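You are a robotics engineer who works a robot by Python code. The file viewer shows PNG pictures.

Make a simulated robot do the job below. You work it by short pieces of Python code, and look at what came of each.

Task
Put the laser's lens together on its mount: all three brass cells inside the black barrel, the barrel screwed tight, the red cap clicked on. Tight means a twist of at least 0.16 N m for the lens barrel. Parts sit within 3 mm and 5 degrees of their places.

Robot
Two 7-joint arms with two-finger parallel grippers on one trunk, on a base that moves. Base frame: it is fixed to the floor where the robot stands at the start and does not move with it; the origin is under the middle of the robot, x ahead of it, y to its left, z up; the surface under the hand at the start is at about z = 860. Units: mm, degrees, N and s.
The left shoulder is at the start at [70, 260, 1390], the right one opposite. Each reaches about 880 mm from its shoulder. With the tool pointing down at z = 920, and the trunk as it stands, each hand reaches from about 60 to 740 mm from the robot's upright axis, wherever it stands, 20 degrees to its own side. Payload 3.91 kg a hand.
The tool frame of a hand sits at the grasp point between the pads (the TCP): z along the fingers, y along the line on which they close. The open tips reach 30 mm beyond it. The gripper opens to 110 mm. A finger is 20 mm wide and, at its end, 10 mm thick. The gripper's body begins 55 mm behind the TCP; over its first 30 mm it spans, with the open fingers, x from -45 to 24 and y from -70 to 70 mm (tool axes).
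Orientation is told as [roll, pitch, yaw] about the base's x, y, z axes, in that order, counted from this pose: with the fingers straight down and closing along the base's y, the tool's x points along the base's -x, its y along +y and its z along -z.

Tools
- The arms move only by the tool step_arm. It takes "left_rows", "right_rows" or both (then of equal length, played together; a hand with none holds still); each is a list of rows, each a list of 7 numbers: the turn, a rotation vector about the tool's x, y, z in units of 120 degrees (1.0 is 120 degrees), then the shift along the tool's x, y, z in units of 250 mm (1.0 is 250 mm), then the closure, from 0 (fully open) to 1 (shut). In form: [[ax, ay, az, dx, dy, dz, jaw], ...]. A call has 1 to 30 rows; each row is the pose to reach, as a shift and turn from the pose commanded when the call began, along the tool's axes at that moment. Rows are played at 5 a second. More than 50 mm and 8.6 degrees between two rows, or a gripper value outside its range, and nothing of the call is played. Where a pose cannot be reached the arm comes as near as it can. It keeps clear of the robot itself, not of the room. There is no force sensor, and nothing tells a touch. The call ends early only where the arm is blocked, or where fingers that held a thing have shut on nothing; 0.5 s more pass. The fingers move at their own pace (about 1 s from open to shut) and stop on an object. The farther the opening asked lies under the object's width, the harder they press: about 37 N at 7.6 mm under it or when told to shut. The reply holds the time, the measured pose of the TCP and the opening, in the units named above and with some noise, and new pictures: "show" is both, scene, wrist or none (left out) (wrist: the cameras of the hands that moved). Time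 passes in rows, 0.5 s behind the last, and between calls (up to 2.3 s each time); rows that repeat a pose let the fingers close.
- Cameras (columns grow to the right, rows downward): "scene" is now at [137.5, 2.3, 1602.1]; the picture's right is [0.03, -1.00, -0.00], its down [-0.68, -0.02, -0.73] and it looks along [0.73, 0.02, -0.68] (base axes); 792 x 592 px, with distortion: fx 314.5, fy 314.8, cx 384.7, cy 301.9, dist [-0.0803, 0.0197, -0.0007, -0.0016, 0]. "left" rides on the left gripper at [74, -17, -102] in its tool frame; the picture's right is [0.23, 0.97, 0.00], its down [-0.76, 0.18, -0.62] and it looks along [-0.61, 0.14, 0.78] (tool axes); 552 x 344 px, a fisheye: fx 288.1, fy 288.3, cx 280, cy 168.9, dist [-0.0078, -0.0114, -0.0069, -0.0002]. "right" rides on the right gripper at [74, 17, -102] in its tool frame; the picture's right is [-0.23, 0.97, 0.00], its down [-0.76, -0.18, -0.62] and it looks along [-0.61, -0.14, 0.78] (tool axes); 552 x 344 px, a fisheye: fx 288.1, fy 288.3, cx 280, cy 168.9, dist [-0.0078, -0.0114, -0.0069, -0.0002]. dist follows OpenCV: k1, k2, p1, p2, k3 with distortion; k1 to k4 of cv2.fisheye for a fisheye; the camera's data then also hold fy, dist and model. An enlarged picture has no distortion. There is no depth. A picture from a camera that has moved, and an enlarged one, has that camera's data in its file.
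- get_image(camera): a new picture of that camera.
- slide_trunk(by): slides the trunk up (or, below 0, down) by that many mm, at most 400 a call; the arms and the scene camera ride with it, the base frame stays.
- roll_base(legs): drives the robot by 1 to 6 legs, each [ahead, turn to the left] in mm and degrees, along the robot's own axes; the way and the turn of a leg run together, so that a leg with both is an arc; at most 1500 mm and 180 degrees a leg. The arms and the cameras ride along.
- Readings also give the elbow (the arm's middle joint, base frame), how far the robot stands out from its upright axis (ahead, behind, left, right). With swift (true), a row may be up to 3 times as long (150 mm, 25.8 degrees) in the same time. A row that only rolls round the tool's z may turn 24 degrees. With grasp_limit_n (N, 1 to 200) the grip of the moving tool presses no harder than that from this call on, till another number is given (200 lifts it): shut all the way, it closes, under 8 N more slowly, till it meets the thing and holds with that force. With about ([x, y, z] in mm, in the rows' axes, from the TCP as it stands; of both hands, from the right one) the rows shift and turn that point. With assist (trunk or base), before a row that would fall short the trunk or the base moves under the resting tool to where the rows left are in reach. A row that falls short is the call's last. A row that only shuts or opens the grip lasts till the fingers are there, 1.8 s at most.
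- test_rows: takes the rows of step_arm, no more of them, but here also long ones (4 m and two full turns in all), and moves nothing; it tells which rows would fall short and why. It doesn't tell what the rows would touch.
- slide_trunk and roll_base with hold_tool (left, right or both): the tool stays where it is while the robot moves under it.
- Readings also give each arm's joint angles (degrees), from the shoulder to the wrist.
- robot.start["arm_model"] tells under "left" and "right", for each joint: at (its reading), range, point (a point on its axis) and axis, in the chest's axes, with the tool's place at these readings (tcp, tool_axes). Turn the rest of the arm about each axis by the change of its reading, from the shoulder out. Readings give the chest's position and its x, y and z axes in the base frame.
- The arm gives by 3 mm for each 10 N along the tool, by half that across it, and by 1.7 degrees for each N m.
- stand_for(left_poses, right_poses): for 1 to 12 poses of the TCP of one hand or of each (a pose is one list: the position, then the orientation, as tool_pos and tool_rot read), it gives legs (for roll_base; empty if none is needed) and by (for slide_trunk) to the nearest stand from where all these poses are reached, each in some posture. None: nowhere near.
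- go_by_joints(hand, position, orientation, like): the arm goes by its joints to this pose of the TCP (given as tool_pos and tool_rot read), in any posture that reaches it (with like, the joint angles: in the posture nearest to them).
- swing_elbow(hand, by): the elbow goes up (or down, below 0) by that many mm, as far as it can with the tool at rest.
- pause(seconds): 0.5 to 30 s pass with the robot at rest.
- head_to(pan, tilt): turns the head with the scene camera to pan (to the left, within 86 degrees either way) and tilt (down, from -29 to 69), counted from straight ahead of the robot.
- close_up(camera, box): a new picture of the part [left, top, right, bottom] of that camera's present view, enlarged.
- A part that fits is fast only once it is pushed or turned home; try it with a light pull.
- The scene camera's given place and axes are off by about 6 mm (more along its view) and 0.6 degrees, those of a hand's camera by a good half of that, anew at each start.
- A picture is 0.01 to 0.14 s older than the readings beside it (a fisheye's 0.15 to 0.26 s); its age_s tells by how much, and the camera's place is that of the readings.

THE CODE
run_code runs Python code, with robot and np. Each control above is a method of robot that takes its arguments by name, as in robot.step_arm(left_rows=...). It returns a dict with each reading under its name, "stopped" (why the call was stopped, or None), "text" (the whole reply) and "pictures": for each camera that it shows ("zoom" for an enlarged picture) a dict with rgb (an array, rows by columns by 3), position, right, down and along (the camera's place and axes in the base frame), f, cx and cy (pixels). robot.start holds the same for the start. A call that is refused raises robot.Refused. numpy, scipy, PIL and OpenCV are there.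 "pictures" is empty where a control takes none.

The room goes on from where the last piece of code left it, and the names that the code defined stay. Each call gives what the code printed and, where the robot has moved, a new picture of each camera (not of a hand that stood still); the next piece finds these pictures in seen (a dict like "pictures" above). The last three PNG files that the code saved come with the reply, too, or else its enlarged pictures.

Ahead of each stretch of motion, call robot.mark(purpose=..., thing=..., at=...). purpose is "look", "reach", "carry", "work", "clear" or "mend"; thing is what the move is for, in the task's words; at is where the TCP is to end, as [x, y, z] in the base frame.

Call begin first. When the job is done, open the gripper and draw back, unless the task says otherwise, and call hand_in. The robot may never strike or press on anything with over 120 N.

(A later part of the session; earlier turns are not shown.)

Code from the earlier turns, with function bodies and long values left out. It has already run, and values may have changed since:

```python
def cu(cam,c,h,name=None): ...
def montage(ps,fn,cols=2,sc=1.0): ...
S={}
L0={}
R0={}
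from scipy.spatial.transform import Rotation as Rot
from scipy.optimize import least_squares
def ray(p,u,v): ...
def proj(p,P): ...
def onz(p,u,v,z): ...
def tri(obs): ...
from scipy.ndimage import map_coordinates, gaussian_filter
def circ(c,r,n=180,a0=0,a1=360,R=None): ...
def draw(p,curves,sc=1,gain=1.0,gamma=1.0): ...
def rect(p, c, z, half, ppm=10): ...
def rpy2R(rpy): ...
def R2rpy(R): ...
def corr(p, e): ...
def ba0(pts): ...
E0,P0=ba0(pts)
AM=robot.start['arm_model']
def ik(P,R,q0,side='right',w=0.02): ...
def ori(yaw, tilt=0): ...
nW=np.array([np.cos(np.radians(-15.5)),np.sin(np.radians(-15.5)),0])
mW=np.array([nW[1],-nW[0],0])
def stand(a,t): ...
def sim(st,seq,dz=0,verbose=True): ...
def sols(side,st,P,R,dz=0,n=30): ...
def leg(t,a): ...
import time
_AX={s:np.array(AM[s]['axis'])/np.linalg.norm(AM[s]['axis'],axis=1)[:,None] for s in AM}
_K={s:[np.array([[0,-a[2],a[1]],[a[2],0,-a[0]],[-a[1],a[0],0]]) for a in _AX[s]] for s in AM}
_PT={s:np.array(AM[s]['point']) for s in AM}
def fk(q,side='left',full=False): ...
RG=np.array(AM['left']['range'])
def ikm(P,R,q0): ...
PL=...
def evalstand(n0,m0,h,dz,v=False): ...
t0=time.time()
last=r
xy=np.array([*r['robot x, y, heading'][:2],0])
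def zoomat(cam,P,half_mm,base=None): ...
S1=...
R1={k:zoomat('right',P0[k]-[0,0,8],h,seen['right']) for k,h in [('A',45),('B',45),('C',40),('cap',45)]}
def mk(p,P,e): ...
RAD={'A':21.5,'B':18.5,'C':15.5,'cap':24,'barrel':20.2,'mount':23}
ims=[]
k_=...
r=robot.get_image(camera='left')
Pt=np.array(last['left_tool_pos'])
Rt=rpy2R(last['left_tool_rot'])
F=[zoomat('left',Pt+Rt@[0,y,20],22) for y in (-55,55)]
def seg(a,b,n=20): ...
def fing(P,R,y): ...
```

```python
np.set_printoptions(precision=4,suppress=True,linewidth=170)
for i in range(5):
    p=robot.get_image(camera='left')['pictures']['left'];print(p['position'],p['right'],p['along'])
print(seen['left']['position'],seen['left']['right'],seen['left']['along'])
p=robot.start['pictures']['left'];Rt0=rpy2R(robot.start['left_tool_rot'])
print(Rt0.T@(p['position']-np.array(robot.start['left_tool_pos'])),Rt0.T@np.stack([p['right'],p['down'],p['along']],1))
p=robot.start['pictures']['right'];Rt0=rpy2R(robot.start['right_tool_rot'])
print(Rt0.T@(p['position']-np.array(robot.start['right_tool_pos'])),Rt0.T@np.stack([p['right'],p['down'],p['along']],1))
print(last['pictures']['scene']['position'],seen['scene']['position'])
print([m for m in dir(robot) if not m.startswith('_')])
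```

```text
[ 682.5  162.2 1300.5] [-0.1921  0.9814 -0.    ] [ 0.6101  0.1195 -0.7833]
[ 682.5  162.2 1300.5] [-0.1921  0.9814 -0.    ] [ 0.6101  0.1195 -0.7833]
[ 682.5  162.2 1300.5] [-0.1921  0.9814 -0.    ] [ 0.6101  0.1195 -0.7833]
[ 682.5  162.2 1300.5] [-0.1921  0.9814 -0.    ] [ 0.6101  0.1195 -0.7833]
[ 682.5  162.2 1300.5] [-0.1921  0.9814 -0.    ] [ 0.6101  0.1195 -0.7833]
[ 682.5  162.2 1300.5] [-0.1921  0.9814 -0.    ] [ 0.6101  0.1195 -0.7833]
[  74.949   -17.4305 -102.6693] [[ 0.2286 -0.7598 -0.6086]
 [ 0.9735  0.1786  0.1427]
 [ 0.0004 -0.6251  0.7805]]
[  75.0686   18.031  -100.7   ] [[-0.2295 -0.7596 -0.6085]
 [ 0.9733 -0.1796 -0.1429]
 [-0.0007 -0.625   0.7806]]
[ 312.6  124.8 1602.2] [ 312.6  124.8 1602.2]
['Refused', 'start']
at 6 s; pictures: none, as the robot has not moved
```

```python
np.set_printoptions(precision=2,suppress=True,linewidth=170)
CP=np.array([74,-17.4,-102.]);CM=np.array([[0.229,-0.7597,-0.6085],[0.9734,0.179,0.1428],[0,-0.625,0.7806]]);u_,_,v_=np.linalg.svd(CM);CM=u_@v_
def toolpose(p):
    M=np.stack([p['right'],p['down'],p['along']],1);u,_,v=np.linalg.svd(M@CM.T);R=u@v
    return np.array(p['position'])-R@CP,R
def intool(p):
    q=dict(p);q['position']=CP.copy();q['right'],q['down'],q['along']=CM.T;return q
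FO=[(F[0],499/1.5,313/1.5,1,-1),(F[0],499/1.5,572/1.5,-1,-1),(F[1],385/1.5,289/1.5,1,1),(F[1],258/1.5,535/1.5,-1,1)]
def fres(e,g):
    return np.concatenate([(proj(corr(intool(p),e),[sx*g[0],sy*g[1],g[2]])[0]-[u,v])/2.5 for p,u,v,sx,sy in FO]+[(g-[9.5,55.3,29.7])/[1,.4,.6]])
SIGL=np.array([2.2,2.2,3,.25,.25,.25])
s=least_squares(lambda x:np.r_[fres(x[:6],x[6:]),x[:6]/SIGL],np.r_[np.zeros(6),9.5,55,30]);print(s.x,s.cost);EL=s.x[:6].copy()
print('cam in tool',corr(intool(F[0]),EL)['position'])
def rays(p,uv):
    d=np.outer((uv[:,0]-p['cx'])/p['f'],p['right'])+np.outer((uv[:,1]-p['cy'])/p['f'],p['down'])+p['along'];return d/np.linalg.norm(d,axis=1)[:,None]
def chan(p,mode):
    im=p['rgb'].astype(float)
    if mode=='brass': return ((im[...,0]-im[...,2]))[...,None]
    if mode=='red': return (im[...,0]-im[...,1])[...,None]
    if mode=='gray': return im.mean(2)[...,None]
    return im
def edges(p,c,r,a0,a1,win=8,mode='rgb',sign=0,n=None,R=None,thr=1.0,sm=1.0):
    # angles counted from the side facing the camera; sign: +1 brighter outward
    R=np.eye(3) if R is None else R
    v=R.T@(p['position']-np.array(c));az=np.degrees(np.arctan2(v[1],v[0]));n=n or max(int(abs(a1-a0)/3),3)
    U=proj(p,circ(c,r,n,az+a0,az+a1,R));U2=proj(p,circ(c,r,n,az+a0+.5,az+a1+.5,R));Uo=proj(p,circ(c,r+.5,n,az+a0,az+a1,R))
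    T=U2-U;N=np.stack([T[:,1],-T[:,0]],1);N/=np.linalg.norm(N,axis=1)[:,None];N*=np.sign((N*(Uo-U)).sum(1))[:,None]
    im=gaussian_filter(chan(p,mode),(sm,sm,0));H,W=im.shape[:2];t=np.arange(-win,win+.01,.25);out=[]
    for u,nn in zip(U,N):
        X=u[0]+t*nn[0];Y=u[1]+t*nn[1]
        if X.min()<1 or Y.min()<1 or X.max()>W-2 or Y.max()>H-2: continue
        pr=np.stack([map_coordinates(im[...,k],[Y,X],order=1) for k in range(im.shape[2])],1)
        g=np.gradient(gaussian_filter(pr,(2,0)),axis=0)*4
        g=np.linalg.norm(g,axis=1) if sign==0 else g[:,0]*sign
        i=g.argmax()
        if 1<i<len(t)-2 and g[i]>thr: out.append(u+nn*t[i])
    return np.array(out).reshape(-1,2)
def cres(p,uv,c,r,R=None):
    # distance (mm, across the view) of edge rays from a circle
    nz=np.array([0,0,1.]) if R is None else R[:,2]
    d=rays(p,uv);o=p['position']-np.array(c);X=o+d*(-(o@nz)/(d@nz))[:,None];rr=np.linalg.norm(X,axis=1);e=X/rr[:,None]
    nn=np.cross(np.cross(nz,e),d);nn/=np.linalg.norm(nn,axis=1)[:,None]
    return (rr-r)*np.abs((nn*e).sum(1))
def fitcyl(p,c,r,h,mode,free='rh',arcs=None,wins=(14,6,4),R=None):
    c=np.array(c,float);nz=np.array([0,0,1.]) if R is None else R[:,2]
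    arcs=arcs or [(0,100,260),(1,-75,75)]
    for w in wins:
        Es=[(k,edges(p,c-nz*h*k,r,a0,a1,w,mode,-1,R=R)) for k,a0,a1 in arcs]
        def un(x): return (np.r_[x[:2],c[2]],x[2],x[3]) if free=='rh' else (x[:3],r,x[3]) if free=='zh' else (x[:3],r,h) if free=='z' else (np.r_[x[:2],c[2]],r,h)
        def res(x):
            cc,rr,hh=un(x);return np.concatenate([cres(p,e,cc-nz*hh*k,rr,R) for k,e in Es if len(e)])
        x0={'rh':np.r_[c[:2],r,h],'zh':np.r_[c,h],'z':c,'':c[:2]}[free]
        s=least_squares(res,x0,loss='soft_l1',f_scale=.1);c,r,h=un(s.x)
    return c,r,h,np.sqrt(np.median(s.fun**2)),Es
for k in ['A','B','C','cap']:
    for nm,D,e in [('S',S,E0[0]),('S1',S1,E0[0]),('L0',L0,EL),('R0',R0,E0[2]),('R1',R1,E0[2])]:
        if k in D:
            c,r,h,rms,_=fitcyl(corr(D[k],e),P0[k]-[0,0,1],RAD[k],12,'red' if k=='cap' else 'brass');print(k,nm,c,'%.2f %.2f %.2f'%(r,h,rms))
```

```text
[ 0.44 -1.79 -1.39  0.12  0.03 -0.18  9.5  55.25 29.66] 1.6198876603539776
cam in tool [  76.31  -17.49 -101.96]
A S [674.03 119.36 874.87] 21.96 15.75 0.02
A S1 [672.34 119.13 874.87] 21.96 15.49 0.02
A L0 [673.15 120.34 874.87] 22.15 15.59 0.02
A R0 [674.36 120.39 874.87] 21.57 16.73 0.07
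A R1 [671.04 117.83 874.87] 21.79 15.67 0.04
B S [ 733.47 -369.43  874.95] 18.90 15.87 0.04
B S1 [ 732.06 -368.74  874.95] 18.95 15.48 0.03
B L0 [ 734.85 -371.52  874.95] 18.80 16.60 0.03
B R1 [ 731.42 -368.58  874.95] 18.92 15.44 0.02
C S [ 564.31 -383.89  874.87] 15.99 15.27 0.02
C S1 [ 563.47 -383.07  874.87] 15.99 15.14 0.02
C R0 [ 564.77 -383.51  874.87] 15.88 15.56 0.03
C R1 [ 563.21 -383.25  874.87] 15.99 -0.15 0.02
cap S [ 746.83 -267.41  866.91] 24.51 13.20 0.03
cap S1 [ 745.36 -266.88  866.91] 24.52 12.97 0.03
cap L0 [ 747.85 -268.68  866.91] 24.54 13.30 0.04
cap R1 [ 744.47 -266.83  866.91] 24.40 13.05 0.02
at 6 s; pictures: none, as the robot has not moved
```

```python
CMD={'P':None,'R':None,'j':0.0}
P_,R_=toolpose(seen['left']);print(P_,R2rpy(R_))
CMD['P']=(P_+np.array(last['left_tool_pos']))/2;CMD['R']=ori(-2.05)
def jaw(w): return float(np.clip(1-w/110,0,1))
def mkrow(P,R,j):
    rv=np.degrees(Rot.from_matrix(CMD['R'].T@R).as_rotvec())/120;d=CMD['R'].T@(np.array(P)-CMD['P'])/250
    return [float(a) for a in (*rv,*d,j)]
def ease(t,a=0.3):
    v=1/(1-a);return np.where(t<a,v*t*t/(2*a),np.where(t>1-a,1-v*(1-t)**2/(2*a),v*(t-a/2)))
def plan(ctrl,R=None,j=None,v=190,w=36,rspan=(0,1),jspan=(0,1),nmin=2):
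    # Bezier path from the commanded pose over control points
    from math import comb
    C=np.array([CMD['P']]+[np.array(c,float) for c in ctrl]);R=CMD['R'] if R is None else R;j=CMD['j'] if j is None else j
    t=np.linspace(0,1,400);k=len(C)-1;B=sum(np.outer(comb(k,i)*t**i*(1-t)**(k-i),C[i]) for i in range(k+1))
    L=np.r_[0,np.cumsum(np.linalg.norm(np.diff(B,axis=0),axis=1))];sl=L/L[-1] if L[-1]>1e-6 else t
    rv=Rot.from_matrix(CMD['R'].T@R).as_rotvec();ang=np.degrees(np.linalg.norm(rv))
    n=int(np.ceil(max(L[-1]/v,ang/w/(rspan[1]-rspan[0]))/0.75*5));n=min(max(n,nmin),30);out=[]
    for s in ease(np.arange(1,n+1)/n,.25):
        P=np.array([np.interp(s,sl,B[:,i]) for i in range(3)])
        a=np.clip((s-rspan[0])/(rspan[1]-rspan[0]),0,1);b=np.clip((s-jspan[0])/(jspan[1]-jspan[0]),0,1)
        out.append((P,CMD['R']@Rot.from_rotvec(rv*a).as_matrix(),CMD['j']+(j-CMD['j'])*b))
    return out
def test(ps): return robot.test_rows(left_rows=[mkrow(*p) for p in ps])['text']
def play(ps,**kw):
    global last
    r=robot.step_arm(left_rows=[mkrow(*p) for p in ps],**kw);last=r
    CMD['P'],CMD['R'],CMD['j']=np.array(ps[-1][0],float),ps[-1][1],ps[-1][2]
    print('rows',len(ps),'stopped',r['stopped'],'cmd',CMD['P'],R2rpy(CMD['R']),'\n meas',r['left_tool_pos'],r['left_tool_rot'],'w',r['left_grip_width'],'q',r['left_joint angles'],'elbow',r['left_elbow'],'chest',r['chest position'],'t',r['clock'])
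    if r['stopped']: print(r['text'])
    return r
ps=plan([[673,119.5,1050],[673,119.5,950]],ori(-55),jaw(66),rspan=(0,.9),jspan=(0,.7))
t=test(ps);print(t)
if 'fall short' not in t:
    robot.mark(purpose='reach',thing='large brass cell',at=[673,119.5,894]);play(ps)
```

```text
[ 756.67  176.74 1198.18] [-0.04  0.24 -2.16]
every row is in reach
rows 11 stopped None cmd [673.  119.5 950. ] [  0.   0. -55.] 
 meas [671.3, 118.5, 949.9] [0.0, 0.1, -55.0] w 67.0 q [86.6, -6.1, -125.7, 78.4, -54.7, 3.4, 123.7] elbow [623.9, 305.6, 1351.0] chest [175.9, 127.4, 1389.7] t 8.5
at 9 s; pictures: scene, left
```

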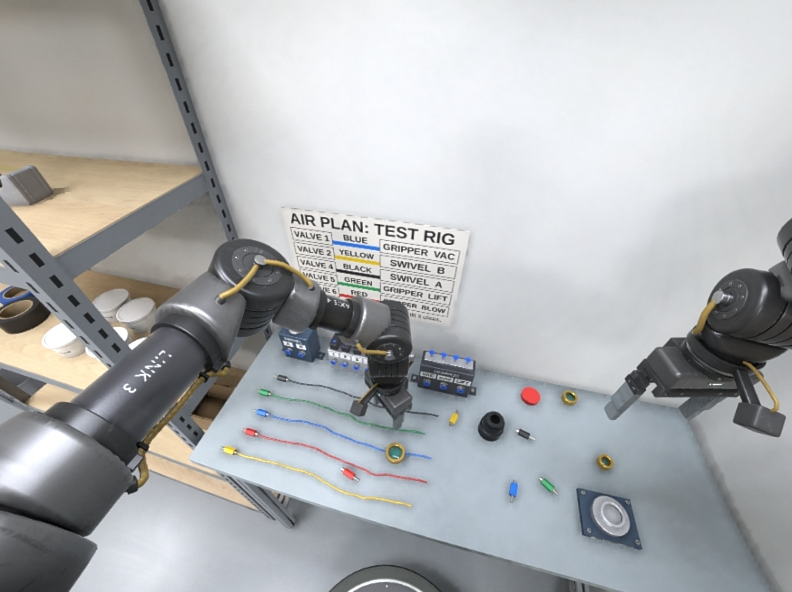

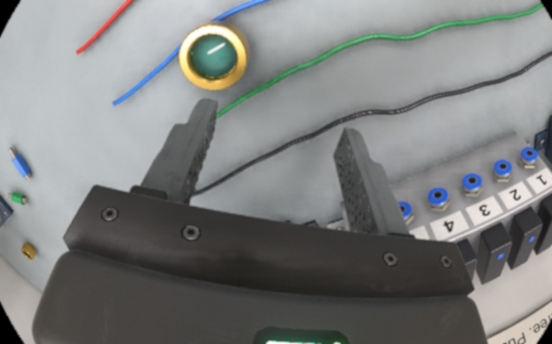

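```python
cA=onz(corr(seen['scene'],E0[0]),396,451,876);print(cA)
a_s=zoomat('scene',cA-[0,0,8],50,seen['scene']);a_l=cu('left',(213,56),42);a_r=zoomat('right',cA-[0,0,8],50)
print(toolpose(a_l)[0],R2rpy(toolpose(a_l)[1]))
ims=[]
for p,e in [(a_s,E0[0]),(a_l,EL),(a_r,E0[2])]:
    q=corr(p,e);c,r,h,rms,_=fitcyl(q,cA-[0,0,1],22,15.5,'brass',wins=(30,14,6,4));print(c,r,h,rms)
    ims.append(draw(q,[circ(c,r,60),circ(c-[0,0,h],r,60)]))
montage(ims,'m1.png',3)
```

```text
[603.55 100.09 876.  ]
[673.37 120.86 949.63] [  0.03   0.22 -55.06]
[601.59 101.86 875.  ] 22.01662673682522 0.115895057044462 0.02523196820671205
[613.4   96.77 875.  ] 13.529984026139392 61.741371644636715 0.3133187348804506
[624.46 113.73 875.  ] 13.38703210167276 33.28771530308566 0.2966915179471888
at 9 s; pictures: none, as the robot has not moved
```

View /workdir/runs/start0/m1.png

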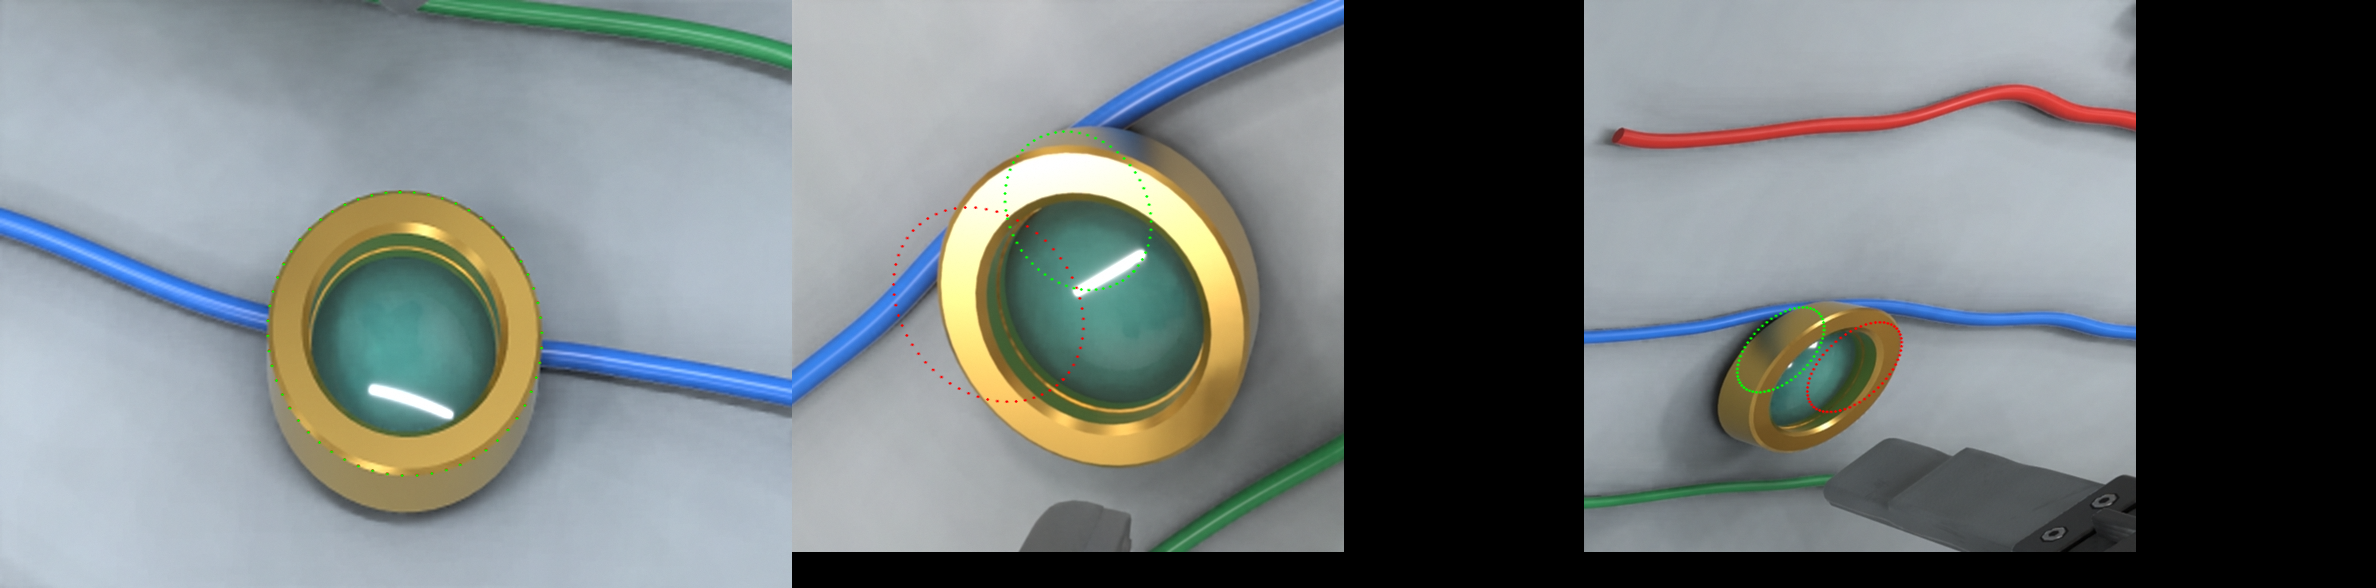

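```python
def fitcyl(p,c,r,h,mode='rgb',free='rh',arcs=None,wins=(5,3,3),R=None,man=None):
    c=np.array(c,float);nz=np.array([0,0,1.]) if R is None else R[:,2]
    arcs=arcs or [(0,105,255),(1,-65,65)]
    for w in ((None,) if man else ())+tuple(wins):
        Es=[(k,np.array(m,float)) for k,m in enumerate(man)] if w is None else [(k,edges(p,c-nz*h*k,r,a0,a1,w,mode,0 if mode=='rgb' else -1,R=R)) for k,a0,a1 in arcs]
        def un(x): return (np.r_[x[:2],c[2]],x[2],x[3]) if free=='rh' else (x[:3],r,x[3]) if free=='zh' else (x[:3],r,h) if free=='z' else (np.r_[x[:2],c[2]],r,h)
        def res(x):
            cc,rr,hh=un(x);return np.concatenate([cres(p,e,cc-nz*hh*k,rr,R) for k,e in Es if len(e)])
        x0={'rh':np.r_[c[:2],r,h],'zh':np.r_[c,h],'z':c,'':c[:2]}[free]
        s=least_squares(res,x0,loss='soft_l1',f_scale=.1);c,r,h=un(s.x)
    return c,r,h,np.sqrt(np.median(s.fun**2)),Es
ims=[]
for p,e,man in [(a_s,E0[0],[[(400,191),(290,255),(520,255)],[(405,512),(300,463),(510,463)]]),(a_l,EL,[[(147,280),(200,400),(330,465),(420,425)],[(310,127),(410,175),(460,260)]]),(a_r,E0[2],[[(210,451),(290,395),(313,335)],[(134,405),(180,330),(240,303)]])]:
    q=corr(p,e)
    for fr in ('rh','zh'):
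        c,r,h,rms,_=fitcyl(q,[601.6,101.9,875],22,15.5,free=fr,man=man);print(fr,c,'%.2f %.2f %.3f'%(r,h,rms))
    ims.append(draw(q,[circ(c,r,60),circ(c-[0,0,h],r,60)])[:552,-672:][:,:552])
montage(ims,'m2.png',3)
```

```text
rh [601.82 101.84 875.  ] 21.97 16.00 0.015
zh [602.24 101.8  873.95] 22.00 16.02 0.016
rh [624.67 107.45 875.  ] 22.33 15.74 0.050
zh [624.53 108.44 877.67] 22.00 15.48 0.053
rh [626.79 105.48 875.  ] 21.74 15.64 0.011
zh [628.79 109.51 869.99] 22.00 15.78 0.011
at 9 s; pictures: m2.png
```

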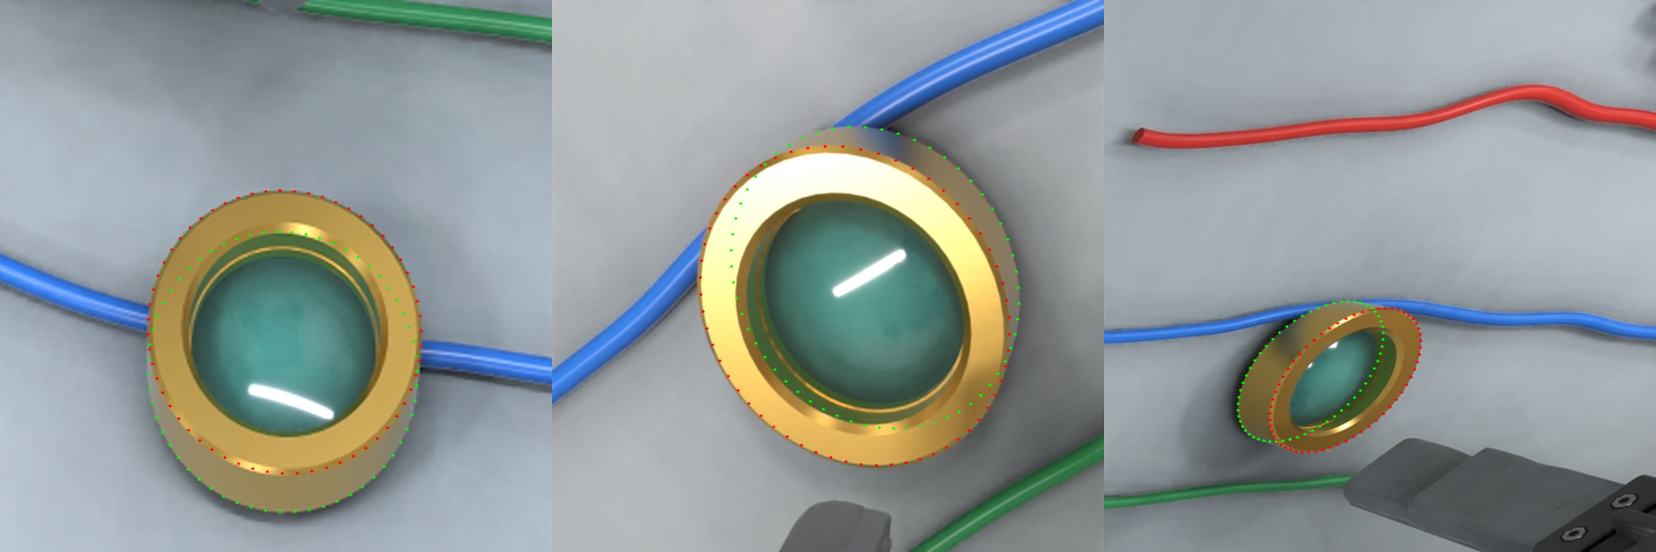

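```python
for cam in ('scene','left','right'):
    r=robot.get_image(camera=cam);p=r['pictures'][cam];print(cam,p['age_s'],p['position'])
    globals()['g_'+cam]=p
print(a_s['age_s'],a_l['age_s'],a_r['age_s'])
montage([g_scene,g_left],'m1.png')
```

```text
scene 0.016 [ 313.1  124.5 1601.7]
left 0.158 [ 616.9  171.2 1051.9]
right 0.165 [ 449.6 -250.5 1315.9]
0.016 0.158 0.165
at 9 s; pictures: m1.png
```

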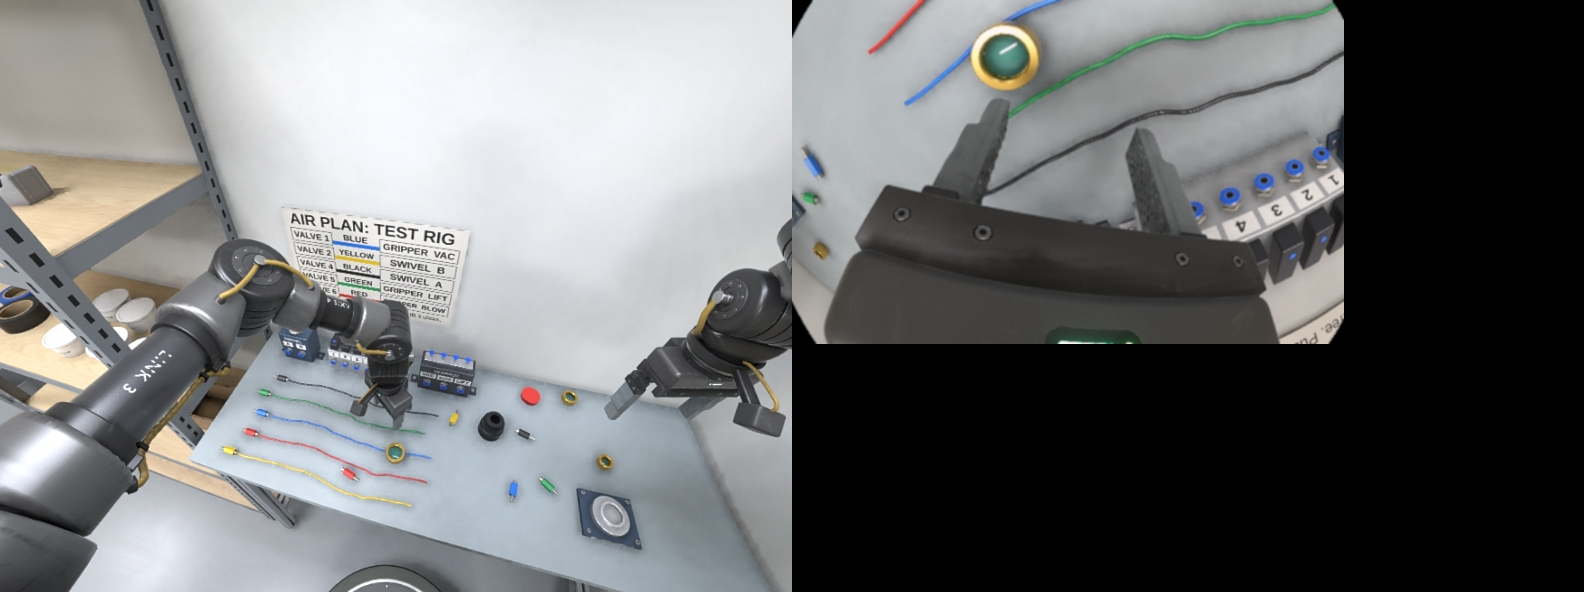

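```python
r=robot.pause(seconds=0.5);last=r;print(r['clock'],r['left_tool_pos'],r['left_tool_rot'])
```

```text
9.1 [672.0, 118.7, 948.5] [0.0, 0.1, -55.0]
at 9 s; pictures: scene
```

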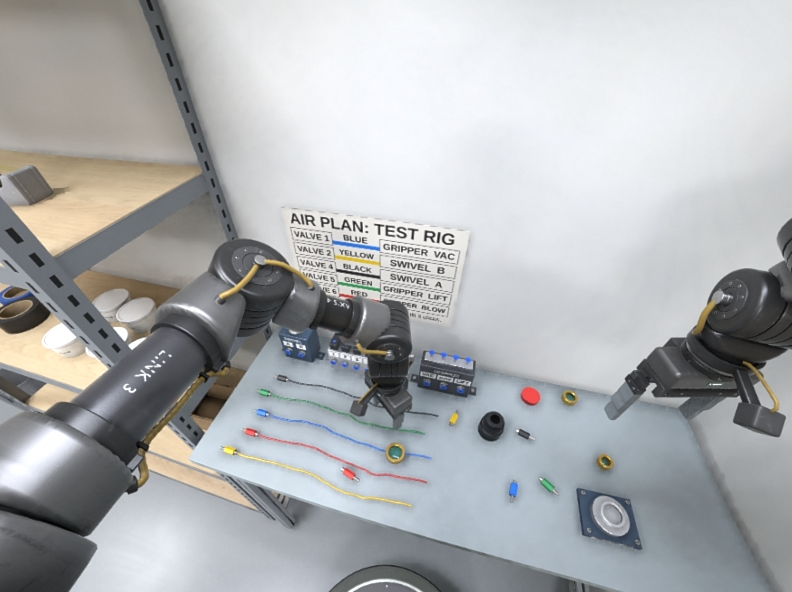

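```python
cA=np.array([601.8,101.8,875])
a_s=zoomat('scene',cA-[0,0,8],50);a_l=zoomat('left',cA-[0,0,6],32);a_r=zoomat('right',cA-[0,0,8],45)
Pt,Rt=toolpose(a_l);print(Pt,R2rpy(Rt))
ims=[]
for p,e in [(a_s,E0[0]),(a_l,EL),(a_r,E0[2])]:
    q=corr(p,e)
    c0,*_=fitcyl(q,cA,22,15.5,'brass',free='',arcs=[(0,100,260)],wins=(25,12,6))
    for fr in ('rh','zh'):
        c,r,h,rms,_=fitcyl(q,c0,22,15.5,free=fr,wins=(7,4,3));print(fr,c,'%.2f %.2f %.3f'%(r,h,rms))
    ims.append(draw(q,[circ(c,r,60),circ(c-[0,0,h],r,60)])[:552,-672:][:,:552])
montage(ims,'m2.png',3)
F2=[zoomat('left',Pt+Rt@[-3,y,24],18) for y in (-33,33)]
montage([draw(corr(intool(p),EL),[fing(np.zeros(3),np.eye(3),y)*[.95,1,.99]],1.5,1.5) for p,y in zip(F2,(-33.5,33.5))],'m3.png');print(last['left_grip_width'])
```

```text
[673.26 120.89 949.61] [  0.03   0.23 -55.04]
rh [601.88 101.71 875.  ] 22.04 15.53 0.017
zh [601.34 101.76 876.36] 22.00 15.46 0.018
rh [599.29 100.35 875.  ] 22.37 16.06 0.063
zh [599.56 101.57 877.96] 22.00 15.79 0.062
rh [601.03  99.   875.  ] 21.88 15.25 0.036
zh [601.86 100.92 872.58] 22.00 15.34 0.036
67.0
at 9 s; pictures: m2.png, m3.png
```

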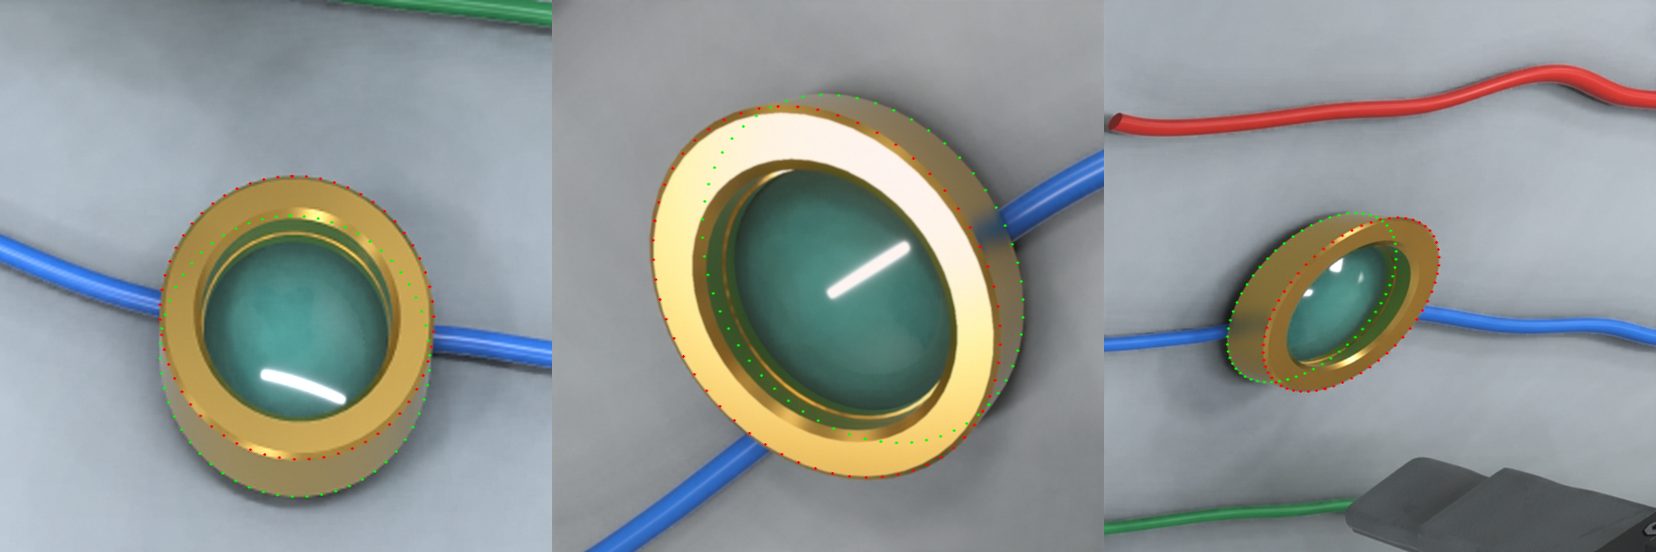

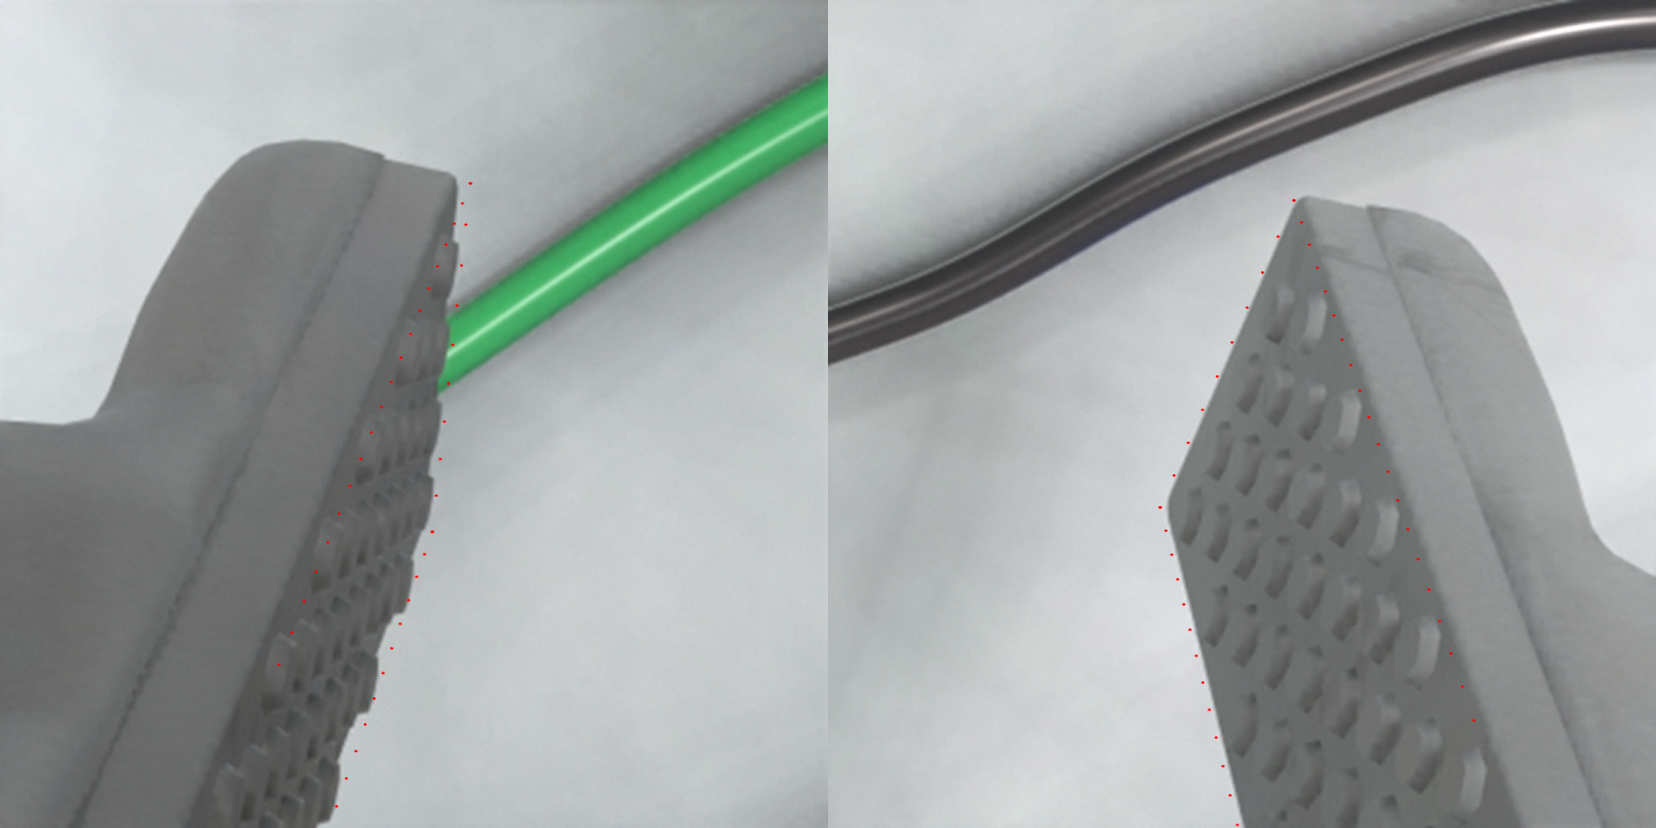

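```python
G=CMD['P']+np.array([599.6,101.4,895.5])-Pt
ps=plan([G+[0,0,54],G+[0,0,50],G],v=130)
for p in ps: print(p[0]-G)
print(test(ps))
robot.mark(purpose='reach',thing='large brass cell',at=[float(a) for a in G]);play(ps)
```

```text
[65.33 17.28 54.08]
[42.43 11.23 53.53]
[17.73  4.69 50.04]
[ 1.64  0.43 32.21]
[0.02 0.   8.62]
[0. 0. 0.]
every row is in reach
rows 6 stopped None cmd [599.34 100.01 895.89] [  0.   0. -55.] 
 meas [597.3, 99.3, 893.5] [0.0, 0.1, -55.0] w 67.0 q [76.7, -7.6, -122.4, 82.2, -58.1, -9.0, 128.1] elbow [609.9, 294.2, 1286.4] chest [175.2, 127.2, 1387.5] t 10.8
at 11 s; pictures: scene, left
```

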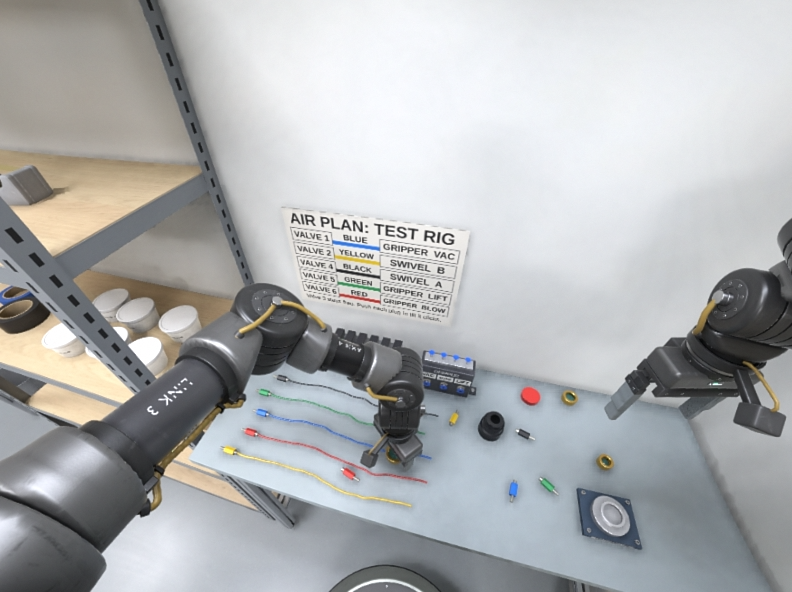

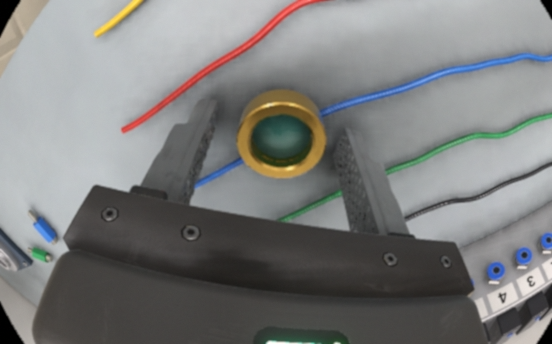

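```python
a2=cu('left',(282,133),52)
q=corr(a2,EL);Pt,Rt=toolpose(a2);print(Pt,R2rpy(Rt),a2['f'])
c0,*_=fitcyl(q,[599.6,101.5,877.5],22,15.5,'brass',free='',arcs=[(0,100,260)],wins=(25,12,6))
for fr in ('rh','zh'):
    c,r,h,rms,_=fitcyl(q,c0,22,15.5,free=fr,wins=(9,4,3));print(fr,c,'%.2f %.2f %.3f'%(r,h,rms),'tool',Rt.T@(c-Pt))
a2r=zoomat('right',c,55)
montage([draw(q,[circ(c,r,60),circ(c-[0,0,h],r,60),circ(c+[0,0,1],21,60),circ(c+[0,0,1],17,60),circ(c+[0,0,-.5],15.5,60)],1.7),draw(a2r,[],1.7)],'m2.png')
```

```text
[599.86 100.41 894.85] [  0.11   0.3  -54.99] 1086.8
rh [601.21 100.97 877.5 ] 22.32 15.78 0.035 tool [-0.41  1.39 17.35]
zh [600.35 101.7  879.22] 22.00 15.56 0.036 tool [ 0.69  1.12 15.63]
at 11 s; pictures: m2.png
```

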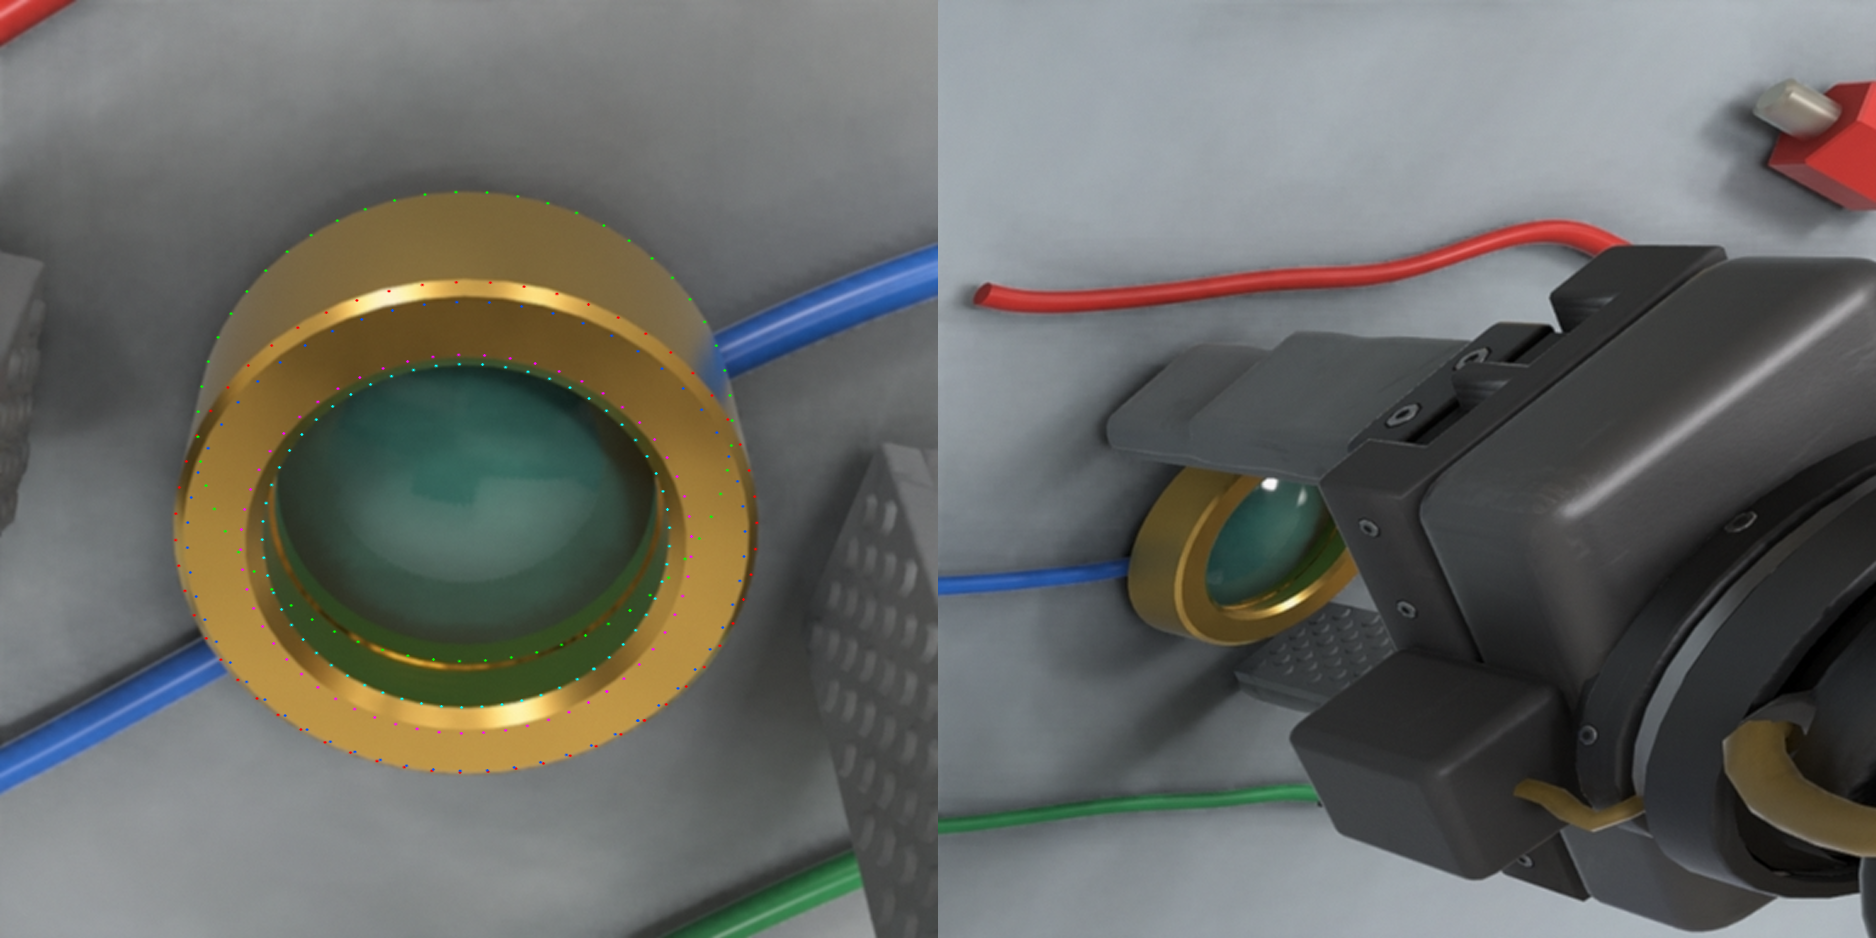

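```python
robot.mark(purpose='reach',thing='large brass cell',at=[float(a) for a in CMD['P']])
G=CMD['P']+CMD['R']@[0.4,1.1,-1.0]
play([(G,CMD['R'],jaw(54)),(G,CMD['R'],1.0)],grasp_limit_n=18)
a3=cu('left',(282,133),52)
q=corr(a3,EL);Pt,Rt=toolpose(a3);print(Pt,R2rpy(Rt))
c,r,h,rms,_=fitcyl(q,c,22,15.5,free='zh',wins=(14,6,3),arcs=[(0,125,235),(1,-55,55)]);print(c,'%.2f %.2f %.3f'%(r,h,rms),'tool',Rt.T@(c-Pt))
if 39<last['left_grip_width']<46:
    T=np.array([697,173,1000.])
    ps=plan([G+[0,0,90],T],v=170);t=test(ps);print(t)
    if 'short' not in t:
        robot.mark(purpose='carry',thing='large brass cell',at=[457,-338,920]);play(ps)
```

```text
rows 2 stopped None cmd [600.01 100.97 896.89] [  0.   0. -55.] 
 meas [598.7, 101.2, 896.0] [0.0, 0.2, -55.0] w 43.9 q [76.8, -7.4, -122.3, 82.3, -58.2, -9.0, 128.1] elbow [610.4, 297.9, 1289.4] chest [175.3, 127.0, 1387.5] t 12.2
[600.54 101.74 896.82] [  0.01   0.3  -54.96]
[600.4  102.1  880.52] 22.00 15.49 0.023 tool [ 0.29  0.08 16.31]
every row is in reach
rows 7 stopped None cmd [ 697.  173. 1000.] [  0.   0. -55.] 
 meas [695.3, 172.2, 998.3] [0.0, 0.2, -55.0] w 43.9 q [90.1, 4.0, -118.4, 84.9, -61.8, 2.6, 118.7] elbow [637.1, 370.9, 1373.6] chest [175.2, 126.9, 1387.2] t 14.1
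at 14 s; pictures: scene, left, 092_zoom.png
```

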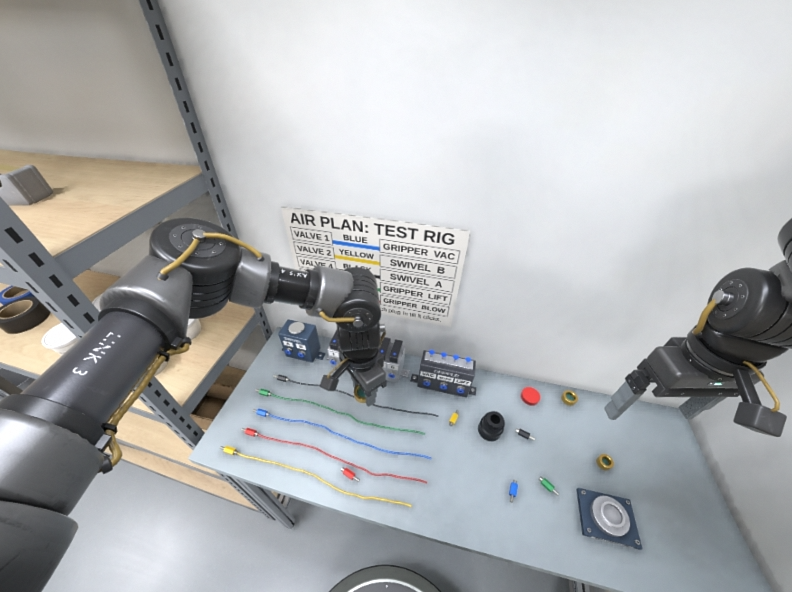

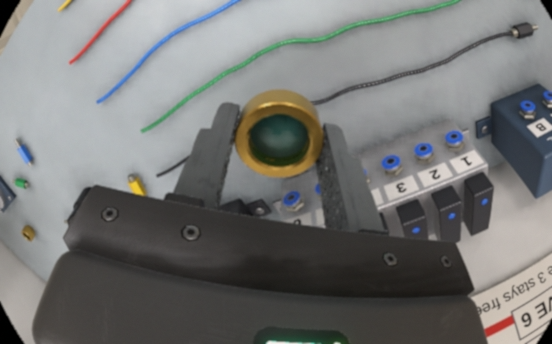

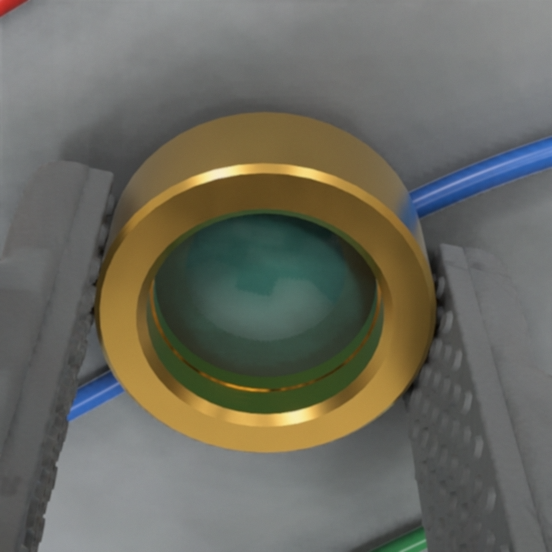

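```python
Pt,Rt=toolpose(seen['left']);hA=zoomat('right',Pt+Rt@[0,0,25],40)
b0=np.array(last['robot x, y, heading'])
robot.mark(purpose='carry',thing='large brass cell',at=[457,-338,920])
r=robot.roll_base(legs=[[0,-72]]);last=r;print(r['text'])
b1=np.array(r['robot x, y, heading']);Rz=Rot.from_euler('z',b1[2]-b0[2],degrees=True).as_matrix()
CMD['P']=Rz@(CMD['P']-[*b0[:2],0])+[*b1[:2],0];CMD['R']=Rz@CMD['R'];print(CMD['P'],R2rpy(CMD['R']))
montage([draw(hA,[],1.5,1.4)],'m2.png',1)
```

```text
clock: 18.1
left_tool_pos: [363.9, -359.6, 997.4]
left_tool_rot: [-0.1, 0.2, -128.7]
left_grip_width: 43.9
left_joint angles: [90.0, 4.0, -118.3, 84.8, -62.0, 2.6, 118.6]
left_elbow: [536.6, -246.5, 1372.7]
right_tool_pos: [-108.5, -318.4, 1213.8]
right_tool_rot: [0.0, 0.0, -75.8]
right_grip_width: 110.2
right_joint angles: [-24.9, 142.1, 7.9, 137.2, -38.8, 13.7, 159.7]
right_elbow: [-244.4, -210.4, 1650.7]
trunk travel left (down, up): [-899.0, 41.0]
robot x, y, heading: [178.1, 126.8, -75.9]
stands out: [578.0, 284.0, 332.0, 569.0]
chest position: [175.1, 125.8, 1388.0]
chest axes: [[0.2449, -0.9696, -0.0002], [0.9696, 0.2449, 0.0006], [-0.0005, -0.0004, 1.0]]
head pan, tilt: [1.7, 42.9]
[ 367.79 -362.3  1000.  ] [   0.     0.  -128.8]
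at 18 s; pictures: scene, right, left, m2.png
```

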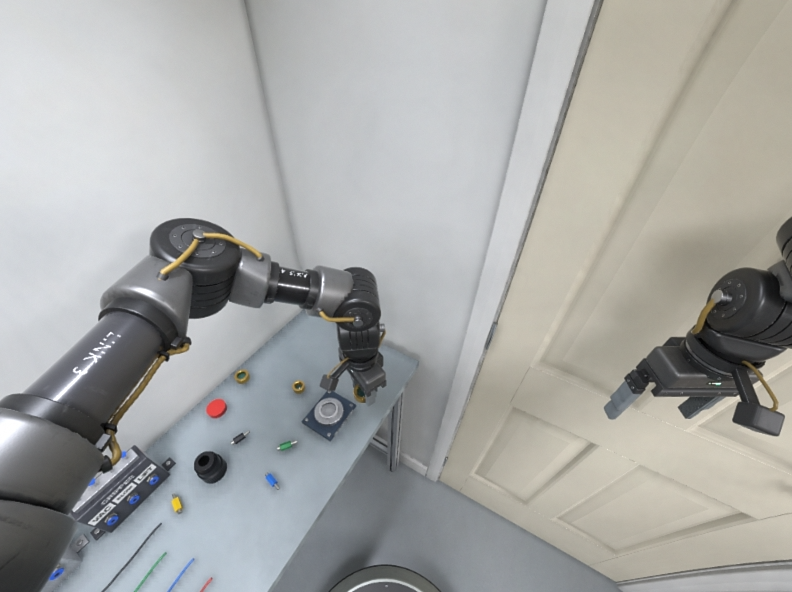

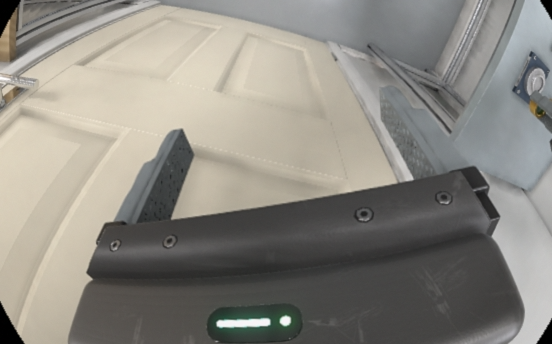

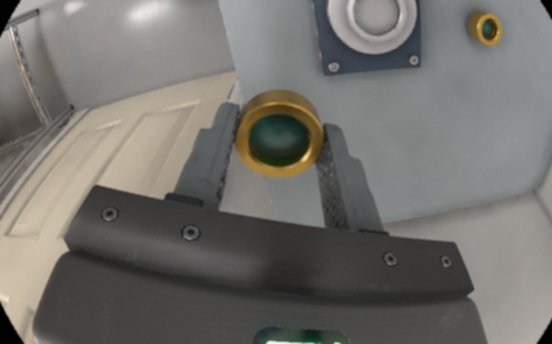

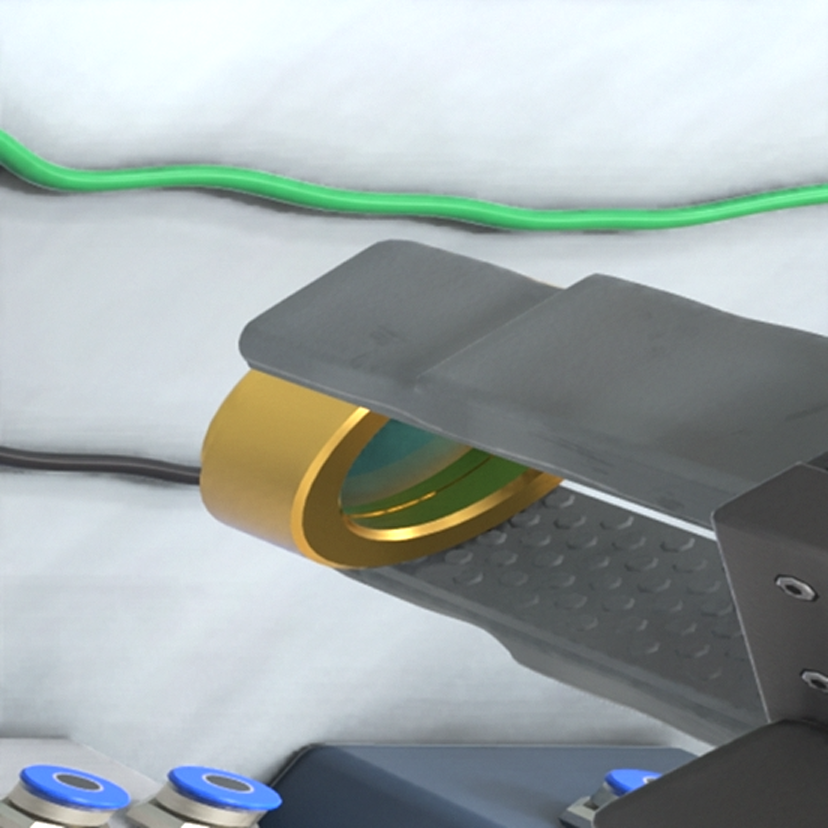

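```python
M0=np.array([456.6,-338.5,887])
m_l0=robot.close_up(camera='left',box=[315,0,430,75])['pictures']['zoom']
m_l0b=robot.close_up(camera='left',box=[325,0,420,30])['pictures']['zoom']
m_s0=zoomat('scene',M0-[0,0,8],65,seen['scene'])
m_r0=robot.close_up(camera='right',box=[512,55,552,115])['pictures']['zoom']
print(toolpose(m_l0)[0],R2rpy(toolpose(m_l0)[1]))
montage([m_l0,m_l0b,m_s0,m_r0],'m2.png')
C_l0=cu('left',(486,28),24)
S2={k:zoomat('scene',P0[k]-[0,0,5 if k!='barrel' else 25],h,seen['scene']) for k,h in [('B',50),('C',45),('cap',55),('barrel',65)]}
montage(list(S2.values())+[C_l0],'m3.png',3,0.75)
```

```text
[ 364.7  -358.73  998.51] [  -0.05    0.37 -128.74]
at 18 s; pictures: m2.png, m3.png
```

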